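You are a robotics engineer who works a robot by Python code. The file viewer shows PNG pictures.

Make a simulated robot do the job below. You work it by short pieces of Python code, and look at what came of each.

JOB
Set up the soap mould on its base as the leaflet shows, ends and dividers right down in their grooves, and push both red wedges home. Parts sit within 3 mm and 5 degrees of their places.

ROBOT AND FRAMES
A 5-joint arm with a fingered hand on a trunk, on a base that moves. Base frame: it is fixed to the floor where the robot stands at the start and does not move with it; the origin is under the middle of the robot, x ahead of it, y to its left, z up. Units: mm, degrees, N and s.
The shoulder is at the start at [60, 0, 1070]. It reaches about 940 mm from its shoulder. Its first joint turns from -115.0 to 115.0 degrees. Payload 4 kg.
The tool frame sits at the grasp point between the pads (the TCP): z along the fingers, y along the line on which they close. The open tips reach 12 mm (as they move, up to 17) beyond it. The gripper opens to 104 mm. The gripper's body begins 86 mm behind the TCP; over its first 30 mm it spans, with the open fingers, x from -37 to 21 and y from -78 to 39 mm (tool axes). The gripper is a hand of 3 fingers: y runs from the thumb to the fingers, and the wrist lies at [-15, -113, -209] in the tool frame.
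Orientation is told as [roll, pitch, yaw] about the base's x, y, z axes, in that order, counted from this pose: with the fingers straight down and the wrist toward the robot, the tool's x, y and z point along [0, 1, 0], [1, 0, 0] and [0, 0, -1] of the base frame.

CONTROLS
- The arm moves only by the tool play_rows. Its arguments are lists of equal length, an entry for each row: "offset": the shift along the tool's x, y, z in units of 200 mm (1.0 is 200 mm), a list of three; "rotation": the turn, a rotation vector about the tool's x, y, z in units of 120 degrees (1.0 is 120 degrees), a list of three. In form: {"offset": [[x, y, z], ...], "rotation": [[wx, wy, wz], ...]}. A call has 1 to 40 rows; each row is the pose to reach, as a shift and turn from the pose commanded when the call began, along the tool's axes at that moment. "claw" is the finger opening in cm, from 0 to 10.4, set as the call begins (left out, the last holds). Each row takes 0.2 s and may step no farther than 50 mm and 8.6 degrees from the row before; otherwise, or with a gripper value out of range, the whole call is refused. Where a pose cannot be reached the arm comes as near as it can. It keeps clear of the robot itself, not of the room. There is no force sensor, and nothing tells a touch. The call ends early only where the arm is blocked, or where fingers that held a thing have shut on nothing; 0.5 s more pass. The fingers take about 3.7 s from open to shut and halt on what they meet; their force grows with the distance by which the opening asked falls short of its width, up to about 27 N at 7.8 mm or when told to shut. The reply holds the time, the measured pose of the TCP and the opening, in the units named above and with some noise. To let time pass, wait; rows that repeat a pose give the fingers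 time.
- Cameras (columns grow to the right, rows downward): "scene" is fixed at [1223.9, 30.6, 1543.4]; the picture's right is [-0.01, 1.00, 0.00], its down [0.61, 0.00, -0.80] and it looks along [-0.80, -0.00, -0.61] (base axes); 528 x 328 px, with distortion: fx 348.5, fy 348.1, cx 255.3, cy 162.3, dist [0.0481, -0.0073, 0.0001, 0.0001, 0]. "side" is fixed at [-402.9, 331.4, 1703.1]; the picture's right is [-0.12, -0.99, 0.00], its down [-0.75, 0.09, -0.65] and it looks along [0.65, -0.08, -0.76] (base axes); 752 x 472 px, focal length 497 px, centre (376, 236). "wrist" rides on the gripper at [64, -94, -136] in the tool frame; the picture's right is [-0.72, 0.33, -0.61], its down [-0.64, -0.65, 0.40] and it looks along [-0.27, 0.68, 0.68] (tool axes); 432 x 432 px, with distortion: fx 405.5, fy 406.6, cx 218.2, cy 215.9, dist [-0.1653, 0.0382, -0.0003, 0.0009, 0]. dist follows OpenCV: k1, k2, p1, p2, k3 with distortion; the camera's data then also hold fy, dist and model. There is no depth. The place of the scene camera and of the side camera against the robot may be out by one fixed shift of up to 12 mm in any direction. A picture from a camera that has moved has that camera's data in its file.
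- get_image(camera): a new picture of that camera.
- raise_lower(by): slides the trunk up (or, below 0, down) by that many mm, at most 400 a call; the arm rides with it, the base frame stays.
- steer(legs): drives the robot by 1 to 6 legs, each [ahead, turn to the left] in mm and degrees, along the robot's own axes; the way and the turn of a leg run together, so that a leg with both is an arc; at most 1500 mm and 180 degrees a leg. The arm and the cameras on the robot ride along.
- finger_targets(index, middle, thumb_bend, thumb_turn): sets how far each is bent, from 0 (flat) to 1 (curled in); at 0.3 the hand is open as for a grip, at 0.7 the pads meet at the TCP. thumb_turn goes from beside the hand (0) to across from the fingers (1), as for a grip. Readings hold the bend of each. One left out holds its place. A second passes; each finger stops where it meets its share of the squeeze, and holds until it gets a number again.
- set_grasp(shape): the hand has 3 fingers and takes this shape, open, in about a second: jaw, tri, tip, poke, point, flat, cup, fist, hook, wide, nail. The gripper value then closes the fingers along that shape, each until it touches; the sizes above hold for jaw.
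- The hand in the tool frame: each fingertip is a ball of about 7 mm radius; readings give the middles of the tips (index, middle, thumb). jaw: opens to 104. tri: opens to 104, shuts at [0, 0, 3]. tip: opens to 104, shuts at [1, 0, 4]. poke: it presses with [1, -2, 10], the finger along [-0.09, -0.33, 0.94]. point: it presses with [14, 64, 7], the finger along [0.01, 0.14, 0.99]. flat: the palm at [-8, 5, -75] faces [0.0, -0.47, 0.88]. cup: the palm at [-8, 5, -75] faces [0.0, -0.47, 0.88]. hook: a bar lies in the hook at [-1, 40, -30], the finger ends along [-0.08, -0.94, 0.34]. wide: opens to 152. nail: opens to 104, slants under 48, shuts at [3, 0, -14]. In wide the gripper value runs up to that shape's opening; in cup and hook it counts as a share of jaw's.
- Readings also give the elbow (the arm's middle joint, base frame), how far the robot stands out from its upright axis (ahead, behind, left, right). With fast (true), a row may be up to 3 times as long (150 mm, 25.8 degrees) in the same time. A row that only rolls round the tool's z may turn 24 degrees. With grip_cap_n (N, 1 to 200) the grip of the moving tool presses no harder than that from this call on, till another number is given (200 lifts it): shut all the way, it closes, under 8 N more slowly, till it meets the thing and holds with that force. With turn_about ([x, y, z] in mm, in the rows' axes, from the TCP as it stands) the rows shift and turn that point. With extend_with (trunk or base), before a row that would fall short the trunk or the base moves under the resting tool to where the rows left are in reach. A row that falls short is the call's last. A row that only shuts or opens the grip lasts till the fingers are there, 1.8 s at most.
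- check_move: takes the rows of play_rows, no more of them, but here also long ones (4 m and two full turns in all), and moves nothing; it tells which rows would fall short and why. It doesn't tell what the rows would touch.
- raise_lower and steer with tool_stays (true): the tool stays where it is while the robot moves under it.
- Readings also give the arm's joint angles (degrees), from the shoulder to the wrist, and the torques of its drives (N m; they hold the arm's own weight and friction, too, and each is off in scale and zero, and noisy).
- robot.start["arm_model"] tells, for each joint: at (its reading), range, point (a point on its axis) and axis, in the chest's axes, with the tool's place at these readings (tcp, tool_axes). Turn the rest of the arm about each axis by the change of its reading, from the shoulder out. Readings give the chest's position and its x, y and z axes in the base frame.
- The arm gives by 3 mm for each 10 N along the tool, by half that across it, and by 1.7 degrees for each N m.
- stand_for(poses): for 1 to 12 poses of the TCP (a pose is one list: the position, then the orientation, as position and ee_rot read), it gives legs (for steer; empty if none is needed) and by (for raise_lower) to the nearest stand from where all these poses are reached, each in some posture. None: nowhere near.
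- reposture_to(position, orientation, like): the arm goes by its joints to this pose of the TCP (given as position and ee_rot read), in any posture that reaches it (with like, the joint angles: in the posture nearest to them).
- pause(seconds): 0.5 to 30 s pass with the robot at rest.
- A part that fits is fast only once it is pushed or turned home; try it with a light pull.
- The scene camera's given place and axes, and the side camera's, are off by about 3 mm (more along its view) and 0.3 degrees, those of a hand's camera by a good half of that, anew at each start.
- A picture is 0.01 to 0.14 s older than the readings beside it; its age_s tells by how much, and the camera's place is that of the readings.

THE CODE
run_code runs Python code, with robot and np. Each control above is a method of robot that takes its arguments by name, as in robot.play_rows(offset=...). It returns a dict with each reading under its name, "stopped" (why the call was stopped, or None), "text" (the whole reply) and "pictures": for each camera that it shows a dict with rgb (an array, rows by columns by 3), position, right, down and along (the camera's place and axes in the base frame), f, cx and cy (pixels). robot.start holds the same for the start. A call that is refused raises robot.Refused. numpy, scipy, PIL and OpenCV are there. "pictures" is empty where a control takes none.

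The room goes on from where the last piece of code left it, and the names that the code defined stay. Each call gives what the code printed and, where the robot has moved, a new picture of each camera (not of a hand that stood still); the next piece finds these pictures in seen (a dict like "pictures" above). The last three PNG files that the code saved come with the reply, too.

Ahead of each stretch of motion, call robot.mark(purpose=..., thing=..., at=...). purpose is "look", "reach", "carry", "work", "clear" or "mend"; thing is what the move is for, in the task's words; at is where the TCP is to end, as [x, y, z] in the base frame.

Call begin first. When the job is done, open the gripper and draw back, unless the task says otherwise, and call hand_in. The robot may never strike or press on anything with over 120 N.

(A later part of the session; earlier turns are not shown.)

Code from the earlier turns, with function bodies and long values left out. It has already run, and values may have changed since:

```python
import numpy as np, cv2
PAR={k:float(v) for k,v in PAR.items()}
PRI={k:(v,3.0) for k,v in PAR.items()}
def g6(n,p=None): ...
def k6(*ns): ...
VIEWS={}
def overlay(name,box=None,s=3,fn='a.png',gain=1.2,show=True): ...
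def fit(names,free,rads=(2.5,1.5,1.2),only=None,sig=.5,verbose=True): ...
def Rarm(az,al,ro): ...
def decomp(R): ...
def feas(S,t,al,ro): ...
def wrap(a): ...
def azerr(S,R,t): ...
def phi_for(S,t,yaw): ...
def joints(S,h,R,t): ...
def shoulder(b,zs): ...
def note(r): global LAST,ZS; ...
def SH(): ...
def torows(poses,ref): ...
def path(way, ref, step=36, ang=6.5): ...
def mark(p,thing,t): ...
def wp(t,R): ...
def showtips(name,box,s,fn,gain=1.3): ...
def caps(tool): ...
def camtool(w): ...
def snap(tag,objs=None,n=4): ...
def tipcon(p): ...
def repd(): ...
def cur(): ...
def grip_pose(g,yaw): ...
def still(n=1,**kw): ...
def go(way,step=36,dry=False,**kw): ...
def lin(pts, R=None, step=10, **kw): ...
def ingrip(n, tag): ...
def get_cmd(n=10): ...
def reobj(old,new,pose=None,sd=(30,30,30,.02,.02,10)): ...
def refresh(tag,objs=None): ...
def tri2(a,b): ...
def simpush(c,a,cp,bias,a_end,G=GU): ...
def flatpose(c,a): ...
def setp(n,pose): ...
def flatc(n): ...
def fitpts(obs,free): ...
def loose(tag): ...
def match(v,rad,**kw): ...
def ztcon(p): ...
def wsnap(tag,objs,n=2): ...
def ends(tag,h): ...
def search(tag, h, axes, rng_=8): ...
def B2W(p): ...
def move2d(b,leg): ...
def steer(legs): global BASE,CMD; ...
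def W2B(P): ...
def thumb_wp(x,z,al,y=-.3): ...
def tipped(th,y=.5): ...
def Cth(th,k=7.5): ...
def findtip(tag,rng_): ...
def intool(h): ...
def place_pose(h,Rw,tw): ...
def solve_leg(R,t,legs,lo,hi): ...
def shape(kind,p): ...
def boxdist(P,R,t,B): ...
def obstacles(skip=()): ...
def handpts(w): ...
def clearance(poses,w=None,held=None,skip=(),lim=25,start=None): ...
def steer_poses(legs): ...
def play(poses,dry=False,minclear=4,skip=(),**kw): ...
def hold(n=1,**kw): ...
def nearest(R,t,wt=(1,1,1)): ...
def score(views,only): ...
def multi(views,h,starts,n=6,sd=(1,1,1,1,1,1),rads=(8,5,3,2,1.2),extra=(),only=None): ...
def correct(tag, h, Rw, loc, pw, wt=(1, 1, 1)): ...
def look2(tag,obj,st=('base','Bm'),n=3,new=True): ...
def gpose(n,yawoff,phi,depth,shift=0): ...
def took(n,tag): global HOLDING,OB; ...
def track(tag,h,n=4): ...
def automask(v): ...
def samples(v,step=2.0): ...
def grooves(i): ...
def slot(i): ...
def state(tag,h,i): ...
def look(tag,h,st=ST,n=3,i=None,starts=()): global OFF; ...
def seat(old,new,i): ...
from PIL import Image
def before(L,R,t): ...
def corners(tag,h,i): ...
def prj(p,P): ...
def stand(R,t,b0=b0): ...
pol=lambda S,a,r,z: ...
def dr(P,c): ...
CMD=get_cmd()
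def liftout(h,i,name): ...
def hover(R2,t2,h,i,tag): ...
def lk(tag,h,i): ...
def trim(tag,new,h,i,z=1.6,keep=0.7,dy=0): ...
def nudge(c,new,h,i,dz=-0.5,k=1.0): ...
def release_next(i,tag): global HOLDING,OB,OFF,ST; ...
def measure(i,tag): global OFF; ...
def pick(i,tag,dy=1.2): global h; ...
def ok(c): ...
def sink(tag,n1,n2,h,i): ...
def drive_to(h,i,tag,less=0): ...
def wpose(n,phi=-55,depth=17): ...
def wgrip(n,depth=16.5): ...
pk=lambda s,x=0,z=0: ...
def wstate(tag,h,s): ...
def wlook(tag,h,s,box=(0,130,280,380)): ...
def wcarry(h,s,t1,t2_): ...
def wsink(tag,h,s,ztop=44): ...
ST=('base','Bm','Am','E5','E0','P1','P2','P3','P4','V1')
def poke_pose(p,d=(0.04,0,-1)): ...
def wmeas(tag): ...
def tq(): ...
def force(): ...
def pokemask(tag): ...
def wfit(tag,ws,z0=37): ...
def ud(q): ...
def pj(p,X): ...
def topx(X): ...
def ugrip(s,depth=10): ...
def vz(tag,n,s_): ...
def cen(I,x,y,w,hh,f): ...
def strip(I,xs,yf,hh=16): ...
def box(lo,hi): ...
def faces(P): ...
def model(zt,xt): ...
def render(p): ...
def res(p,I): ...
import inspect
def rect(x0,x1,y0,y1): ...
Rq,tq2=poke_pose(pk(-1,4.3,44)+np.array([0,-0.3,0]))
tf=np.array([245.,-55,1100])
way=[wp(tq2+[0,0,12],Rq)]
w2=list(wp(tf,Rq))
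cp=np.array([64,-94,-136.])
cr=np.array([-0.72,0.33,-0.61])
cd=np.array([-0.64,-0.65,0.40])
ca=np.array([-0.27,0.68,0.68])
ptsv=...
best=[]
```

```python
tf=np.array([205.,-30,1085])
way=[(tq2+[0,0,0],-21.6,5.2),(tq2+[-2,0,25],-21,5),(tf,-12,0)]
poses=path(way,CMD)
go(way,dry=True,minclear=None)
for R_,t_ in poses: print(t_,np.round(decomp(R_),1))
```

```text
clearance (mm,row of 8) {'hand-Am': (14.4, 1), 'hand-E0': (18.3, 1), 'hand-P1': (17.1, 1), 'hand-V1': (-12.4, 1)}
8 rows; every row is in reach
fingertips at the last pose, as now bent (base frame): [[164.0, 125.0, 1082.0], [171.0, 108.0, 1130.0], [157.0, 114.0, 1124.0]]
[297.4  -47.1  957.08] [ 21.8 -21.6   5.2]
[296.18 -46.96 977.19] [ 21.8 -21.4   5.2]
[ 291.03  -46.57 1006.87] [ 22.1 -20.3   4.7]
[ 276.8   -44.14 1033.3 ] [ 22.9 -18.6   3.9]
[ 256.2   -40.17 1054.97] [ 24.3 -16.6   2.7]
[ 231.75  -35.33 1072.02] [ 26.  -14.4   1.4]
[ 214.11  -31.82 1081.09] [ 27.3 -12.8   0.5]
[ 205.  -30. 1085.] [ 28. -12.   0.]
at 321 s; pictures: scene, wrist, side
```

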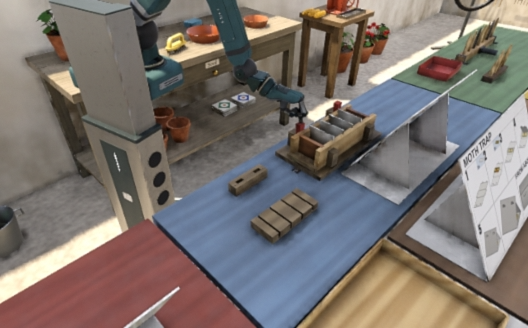

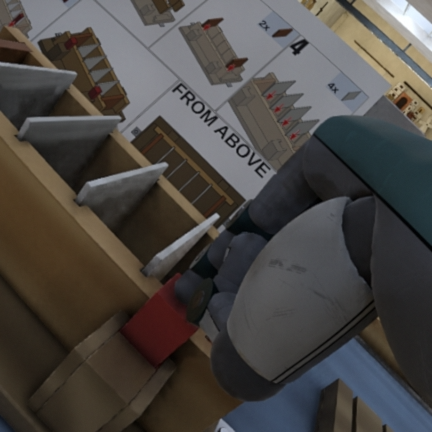

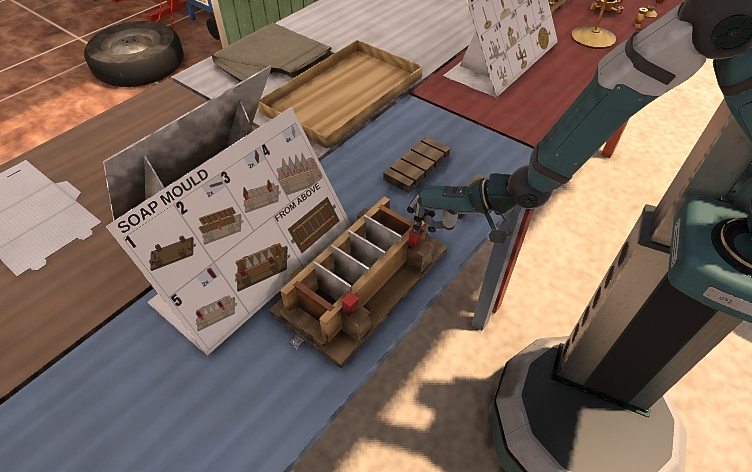

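```python
mark('clear','soap mould',tf)
go(way,minclear=None)
note(robot.set_grasp(shape='jaw'))
snap('136')
Image.fromarray(robot.get_image(camera='wrist')['pictures']['wrist']['rgb']).resize((1100,1100),Image.BICUBIC).save('b.png')
Image.fromarray(robot.get_image(camera='side')['pictures']['side']['rgb'][170:390,240:480]).resize((1200,1100),Image.BICUBIC).save('c.png')
```

```text
clearance (mm,row of 8) {'hand-Am': (14.4, 1), 'hand-E0': (18.3, 1), 'hand-P1': (17.1, 1), 'hand-V1': (-12.4, 1)}
t=323.4 stopped: None tcp [ 205.13  -29.34 1085.  ] az/al/roll [ 28.41 -12.2    0.26] w 0.0 base [-206.55 -332.84] 103.1 chest [-204.42 -331.85 1169.4 ]
   tips [[2.4, 0.6, 2.9], [-8.9, -3.6, -46.9], [5.5, -3.2, -41.6]] q [74.8, 5.3, 0.0, 132.8, 0.0, -7.3, 0.2] tq [0.51, -10.31, 1.07, -6.03, 0.02, -0.74, 0.2]
{"joints allow a turn about the tool's z of": [0.0, 0.0]}
   actual-cmd [-1.93  2.91  0.45] [ 0.2  -0.01  0.13] read-cmd [0.13 0.66 0.  ]
t=324.3 stopped: None tcp [ 205.2   -29.13 1085.  ] az/al/roll [ 28.41 -12.2    0.26] w 94.6 base [-206.55 -332.84] 103.1 chest [-204.57 -331.85 1169.4 ]
   tips [[6.0, 54.6, 4.0], [-10.1, 51.0, 4.6], [0.3, -56.0, 3.2]] q [74.8, 5.4, 0.0, 132.7, 0.0, -7.3, 0.3] tq [0.51, -11.04, 0.74, -5.74, -0.03, -0.9, 0.14]
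tcp by camera [ 203.06  -26.93 1085.43] [ 28.32 -12.1    0.25] reading-camera [ 2.15 -2.21 -0.43] [ 0.05 -0.08  0.09] azerr 0.18412266561017532
at 325 s; pictures: scene, wrist, side, b.png, c.png
```

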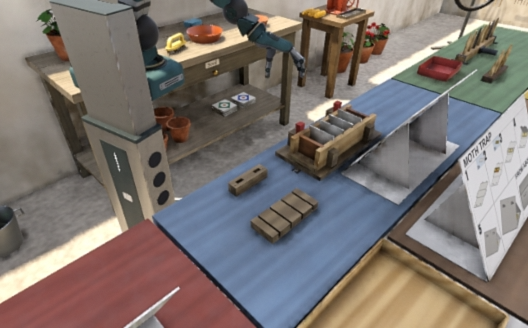

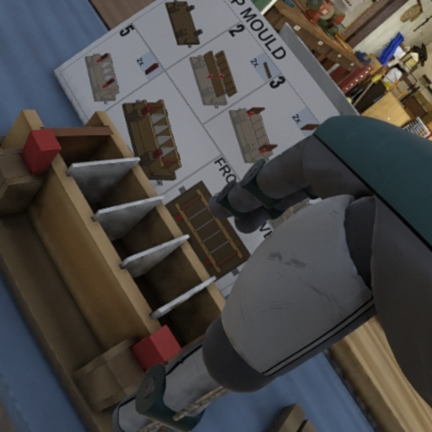

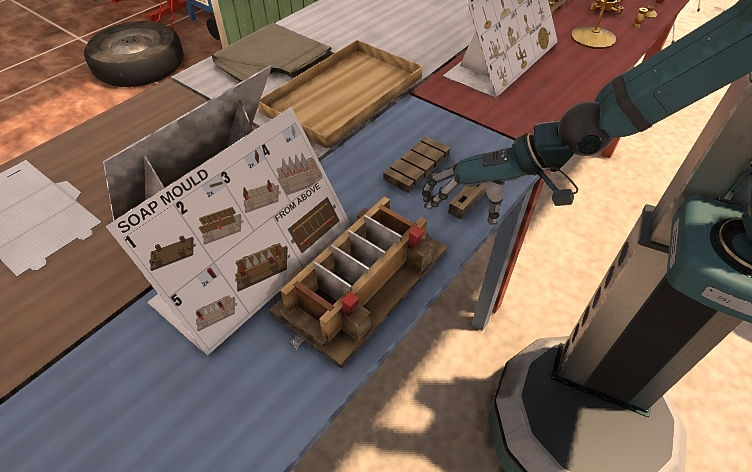

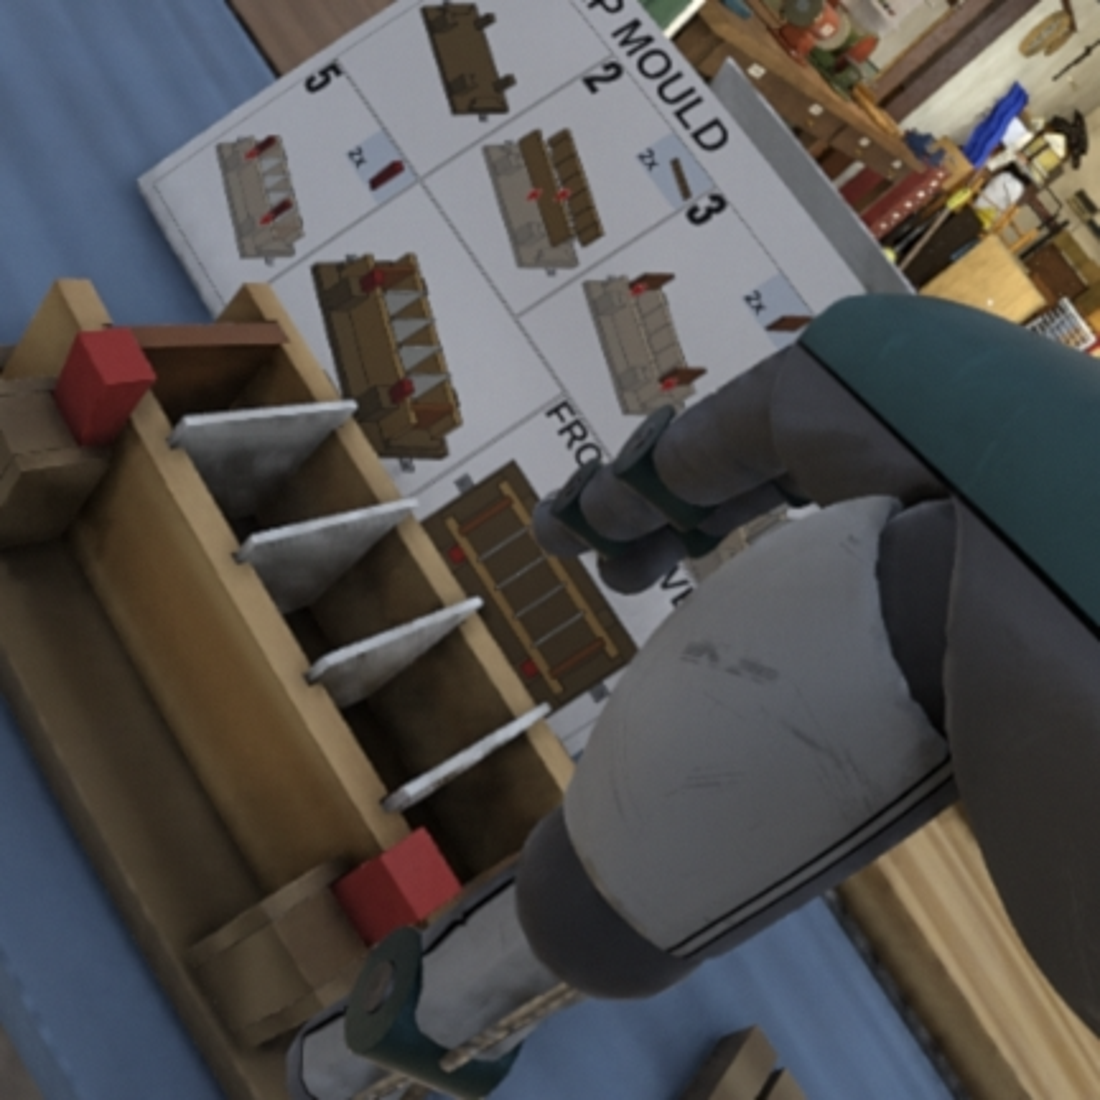

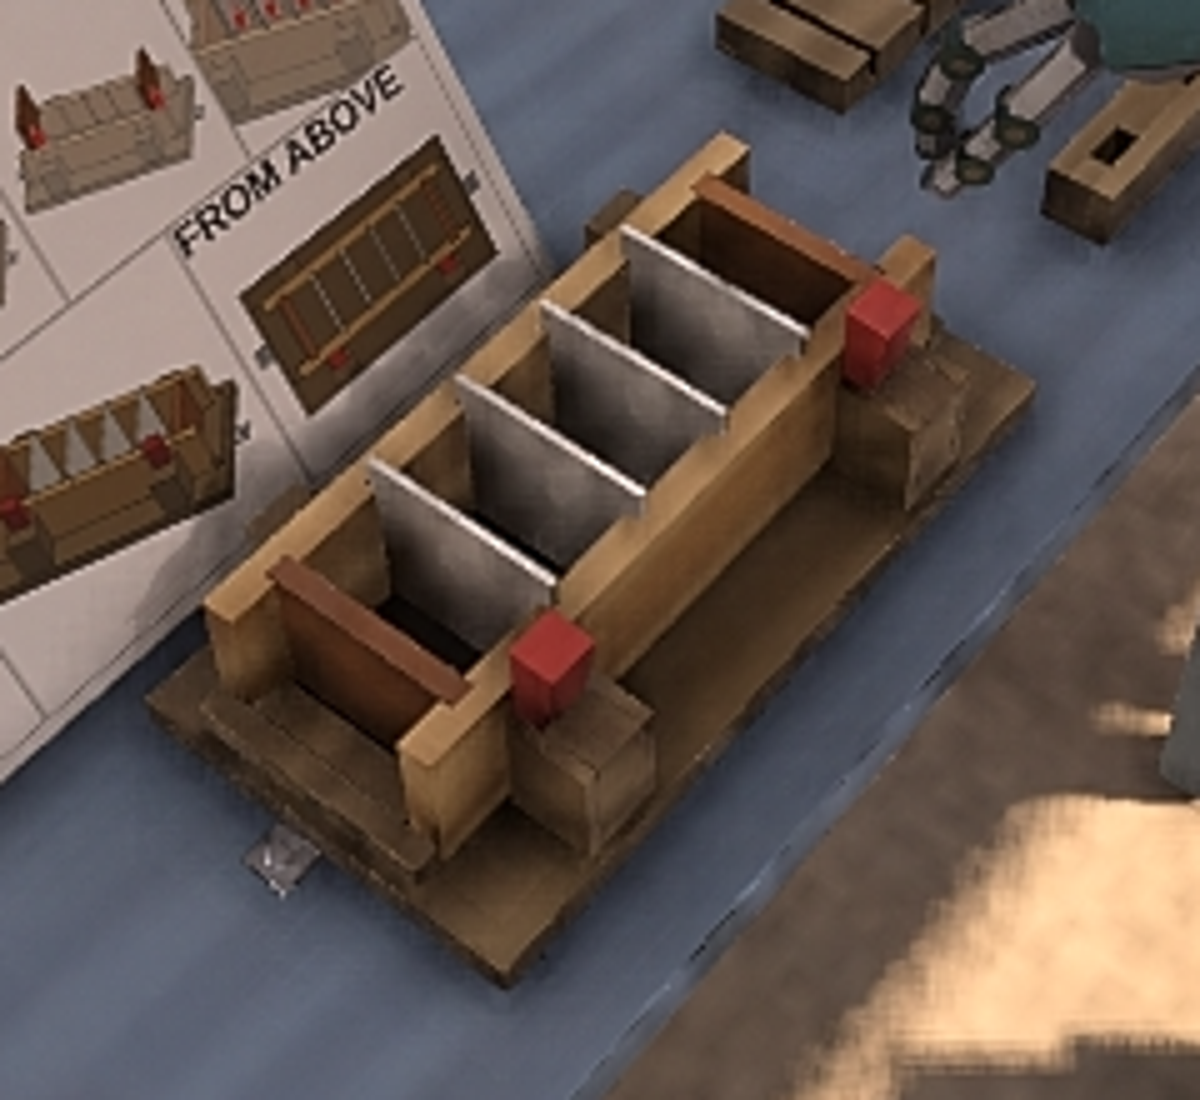

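```python
print(ST)
parts=['Am','Bm','E0','E5','P1','P2','P3','P4','V1','V2']
before={n_:np.array(g6(n_)) for n_ in parts}
print({n_:PRI.get(n_+'.z') for n_ in parts})
for vv in ['W136','S136','D136']:
    print(vv,VIEWS[vv]['objs'])
    VIEWS[vv]['objs']=list(dict.fromkeys(list(VIEWS[vv]['objs'])+parts))
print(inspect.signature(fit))
```

```text
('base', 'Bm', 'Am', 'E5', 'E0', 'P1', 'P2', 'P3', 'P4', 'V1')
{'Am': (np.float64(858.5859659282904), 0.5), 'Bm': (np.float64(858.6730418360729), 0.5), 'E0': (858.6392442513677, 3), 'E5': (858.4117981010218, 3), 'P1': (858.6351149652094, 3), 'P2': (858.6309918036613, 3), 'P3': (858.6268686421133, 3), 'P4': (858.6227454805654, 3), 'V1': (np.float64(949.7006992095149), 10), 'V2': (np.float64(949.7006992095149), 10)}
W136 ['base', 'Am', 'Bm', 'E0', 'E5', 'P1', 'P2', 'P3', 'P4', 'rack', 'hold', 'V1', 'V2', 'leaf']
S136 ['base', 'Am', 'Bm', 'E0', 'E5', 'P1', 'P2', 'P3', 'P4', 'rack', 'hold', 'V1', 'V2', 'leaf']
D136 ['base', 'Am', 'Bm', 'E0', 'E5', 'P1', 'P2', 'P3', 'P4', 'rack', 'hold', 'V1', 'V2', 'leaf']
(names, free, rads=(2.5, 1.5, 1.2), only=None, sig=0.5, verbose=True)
at 325 s; pictures: none, as the robot has not moved
```

```python
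free=list(k6('T136')) if 'T136.x' in PAR else []
for n_ in parts: free+=list(k6(n_))
try:
    fit(['W136','S136','D136'],free)
except Exception as e: print('ERR',e)
for n_ in parts: print(n_,np.round(g6(n_),2),'change',np.round(np.array(g6(n_))-before[n_],2))
print('base',np.round(g6('base'),2), 'wedge tops above pocket',g6('V1')[2]-pk(-1)[2],g6('V2')[2]-pk(1)[2])
overlay('W136',None,2.5,'a.png',1.4)
```

```text
{'W136': (1171, 0.17), 'S136': (430, 0.14), 'D136': (933, 0.16)}
Am [316.08  59.85 858.29   0.02  -0.04  -0.26] change [-0.09 -0.52 -0.3   0.02  0.03 -0.  ]
Bm [416.03  59.51 858.55  -0.02   0.26 179.66] change [ 0.42 -0.24 -0.13 -0.02  0.25  0.05]
E0 [364.72 -69.91 858.36  -0.18  -0.11  -0.28] change [ 0.02  0.24  0.08 -0.29 -0.02 -0.5 ]
E5 [365.5  189.93 858.44   0.16  -0.19   0.02] change [-0.01 -0.01 -0.32  0.08 -0.36 -0.34]
P1 [364.76 -19.23 858.58  -0.1   -0.04   0.04] change [ 0.66 -0.9   1.06 -0.14 -0.17 -0.43]
P2 [364.73  33.77 858.56  -0.03  -0.08   0.11] change [-0.5  -0.27  0.28 -0.14  0.53  0.46]
P3 [365.17  85.37 858.18   0.17   0.2    0.14] change [ 0.44  0.24 -0.34 -0.15  0.26 -0.19]
P4 [365.72 138.47 861.42  -0.68   1.46   0.29] change [ 1.49  0.85  3.27 -0.59  1.21  0.27]
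V1 [296.91 -44.   949.65  -0.03  -4.73  -0.21] change [ 1.15 -0.54 -1.57 -0.   -0.4  -0.31]
V2 [297.79 164.03 949.85  -0.09  -4.56  -0.13] change [ 0.32 -0.46 -0.75  0.   -0.27  0.06]
base [366.35  59.91 857.88  -0.     0.    -0.23] wedge tops above pocket 36.94817429172281 37.14534865388555
at 325 s; pictures: a.png
```

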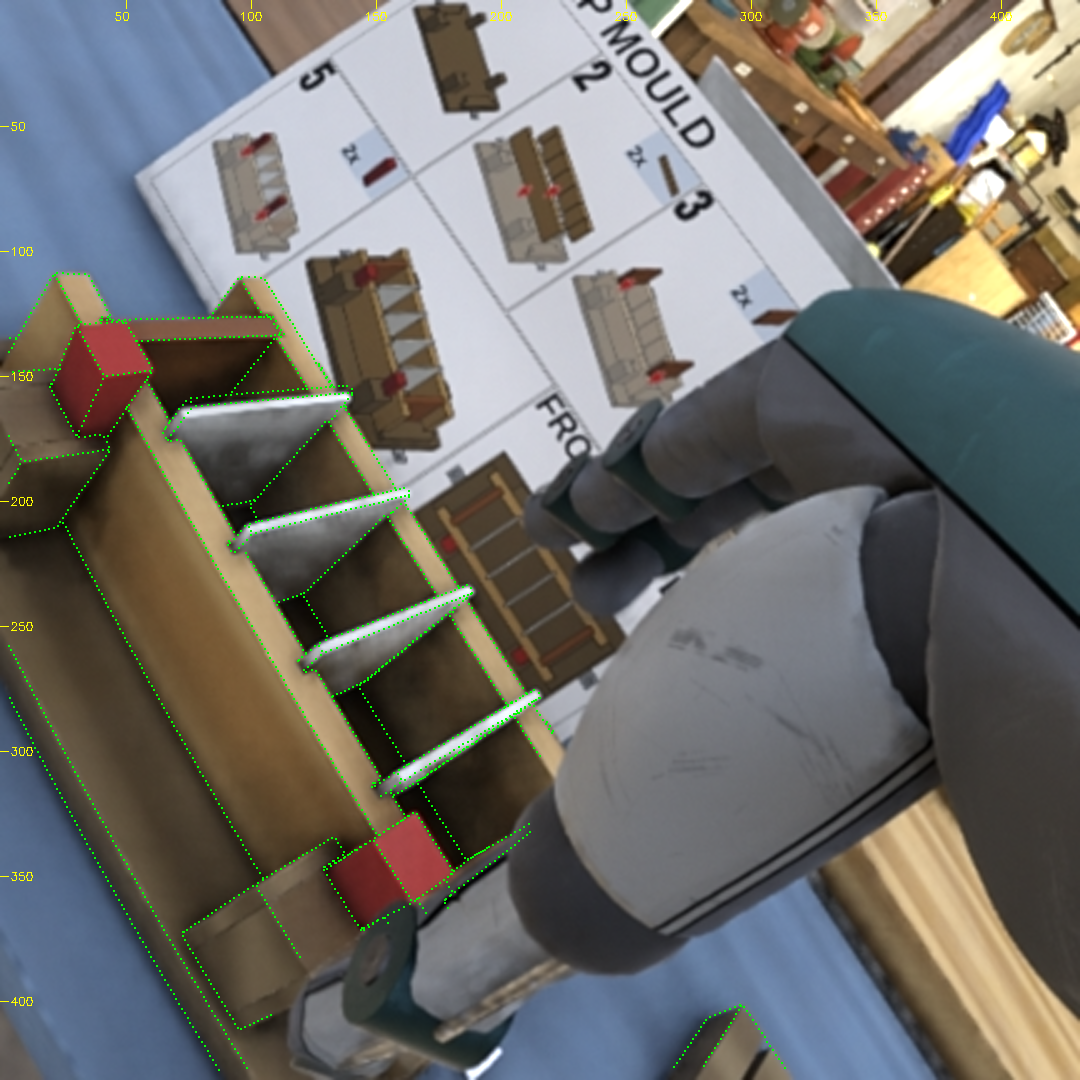

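```python
for k_,val in zip(k6('P4'),[365.3,138.2,858.4,0,0,0]): PAR[k_]=val
fit(['W136','S136','D136'],list(k6('P4')),rads=(1.3,1.2,1.2))
print(np.round(g6('P4'),2))
overlay('W136',(40,130,200,290),6,'a.png',1.4)
overlay('D136',(290,205,410,325),8,'b.png',1.2)
```

```text
{'W136': (1179, 0.17), 'S136': (429, 0.14), 'D136': (940, 0.16)}
[364.79 137.77 858.71   0.18   0.17  -0.13]
at 325 s; pictures: a.png, b.png
```

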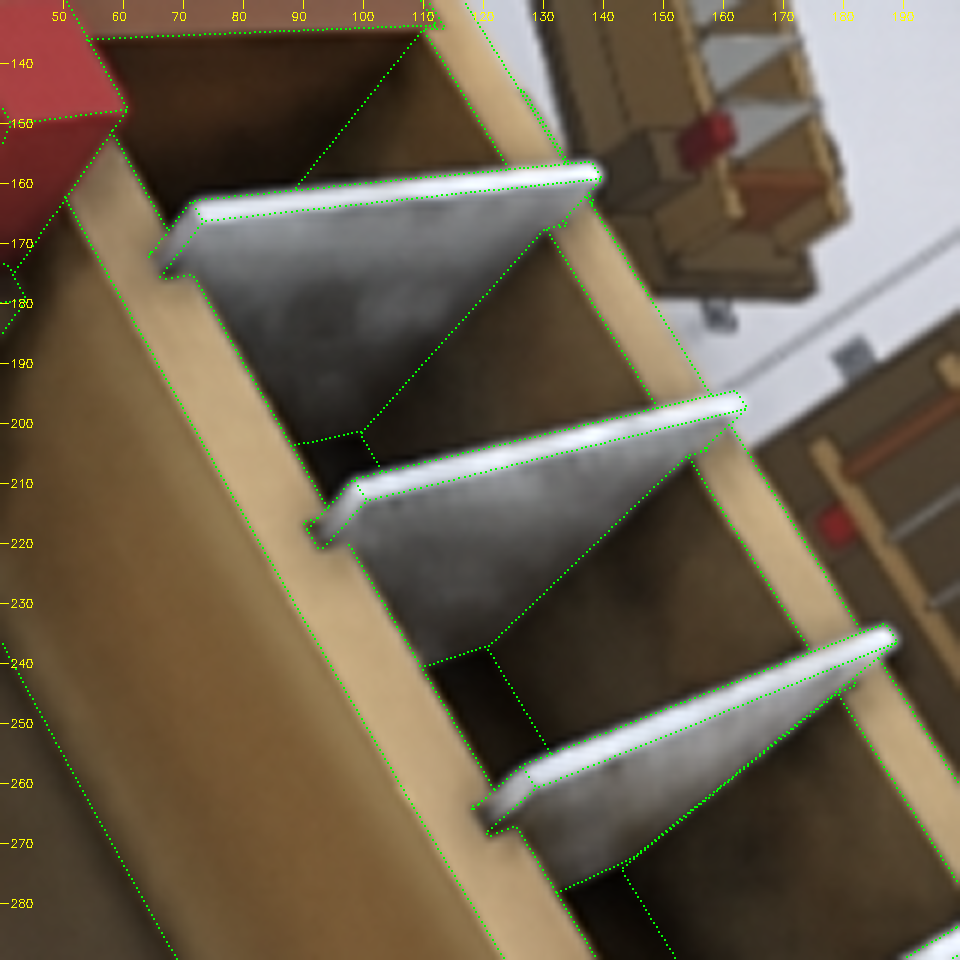

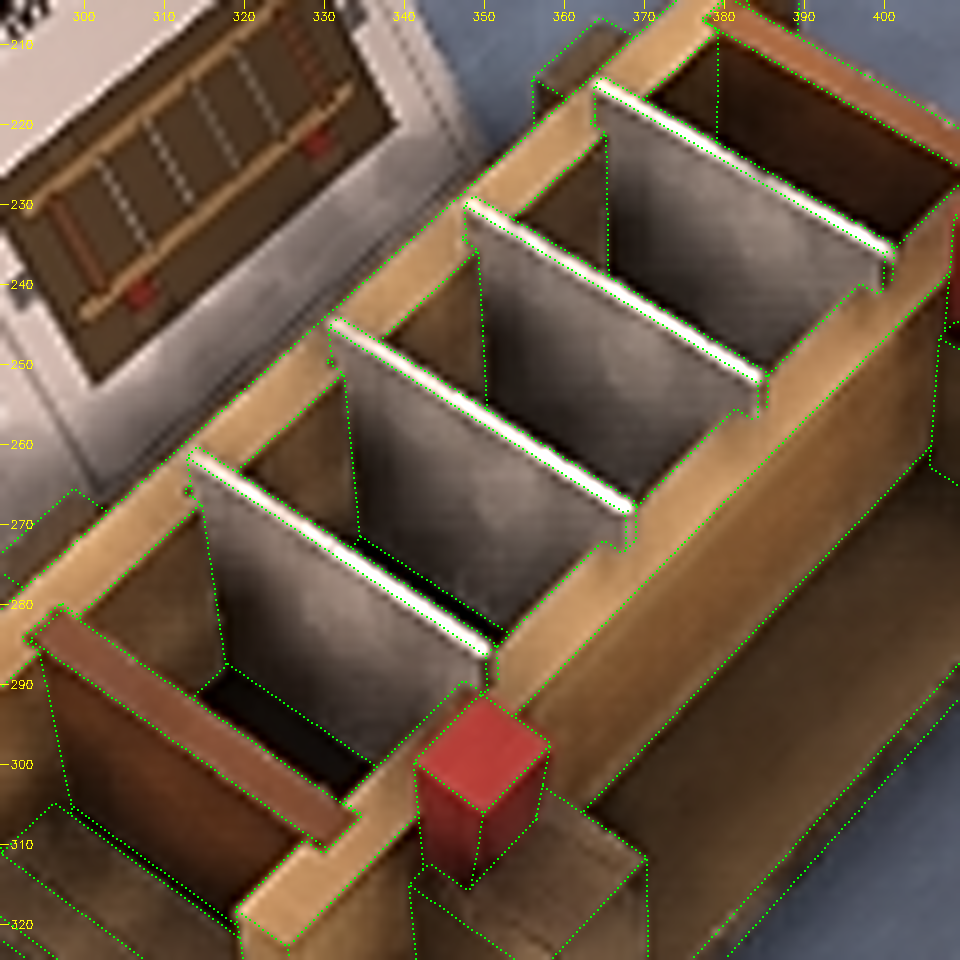

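Request:
hand_in()

```text
Handed in.
```

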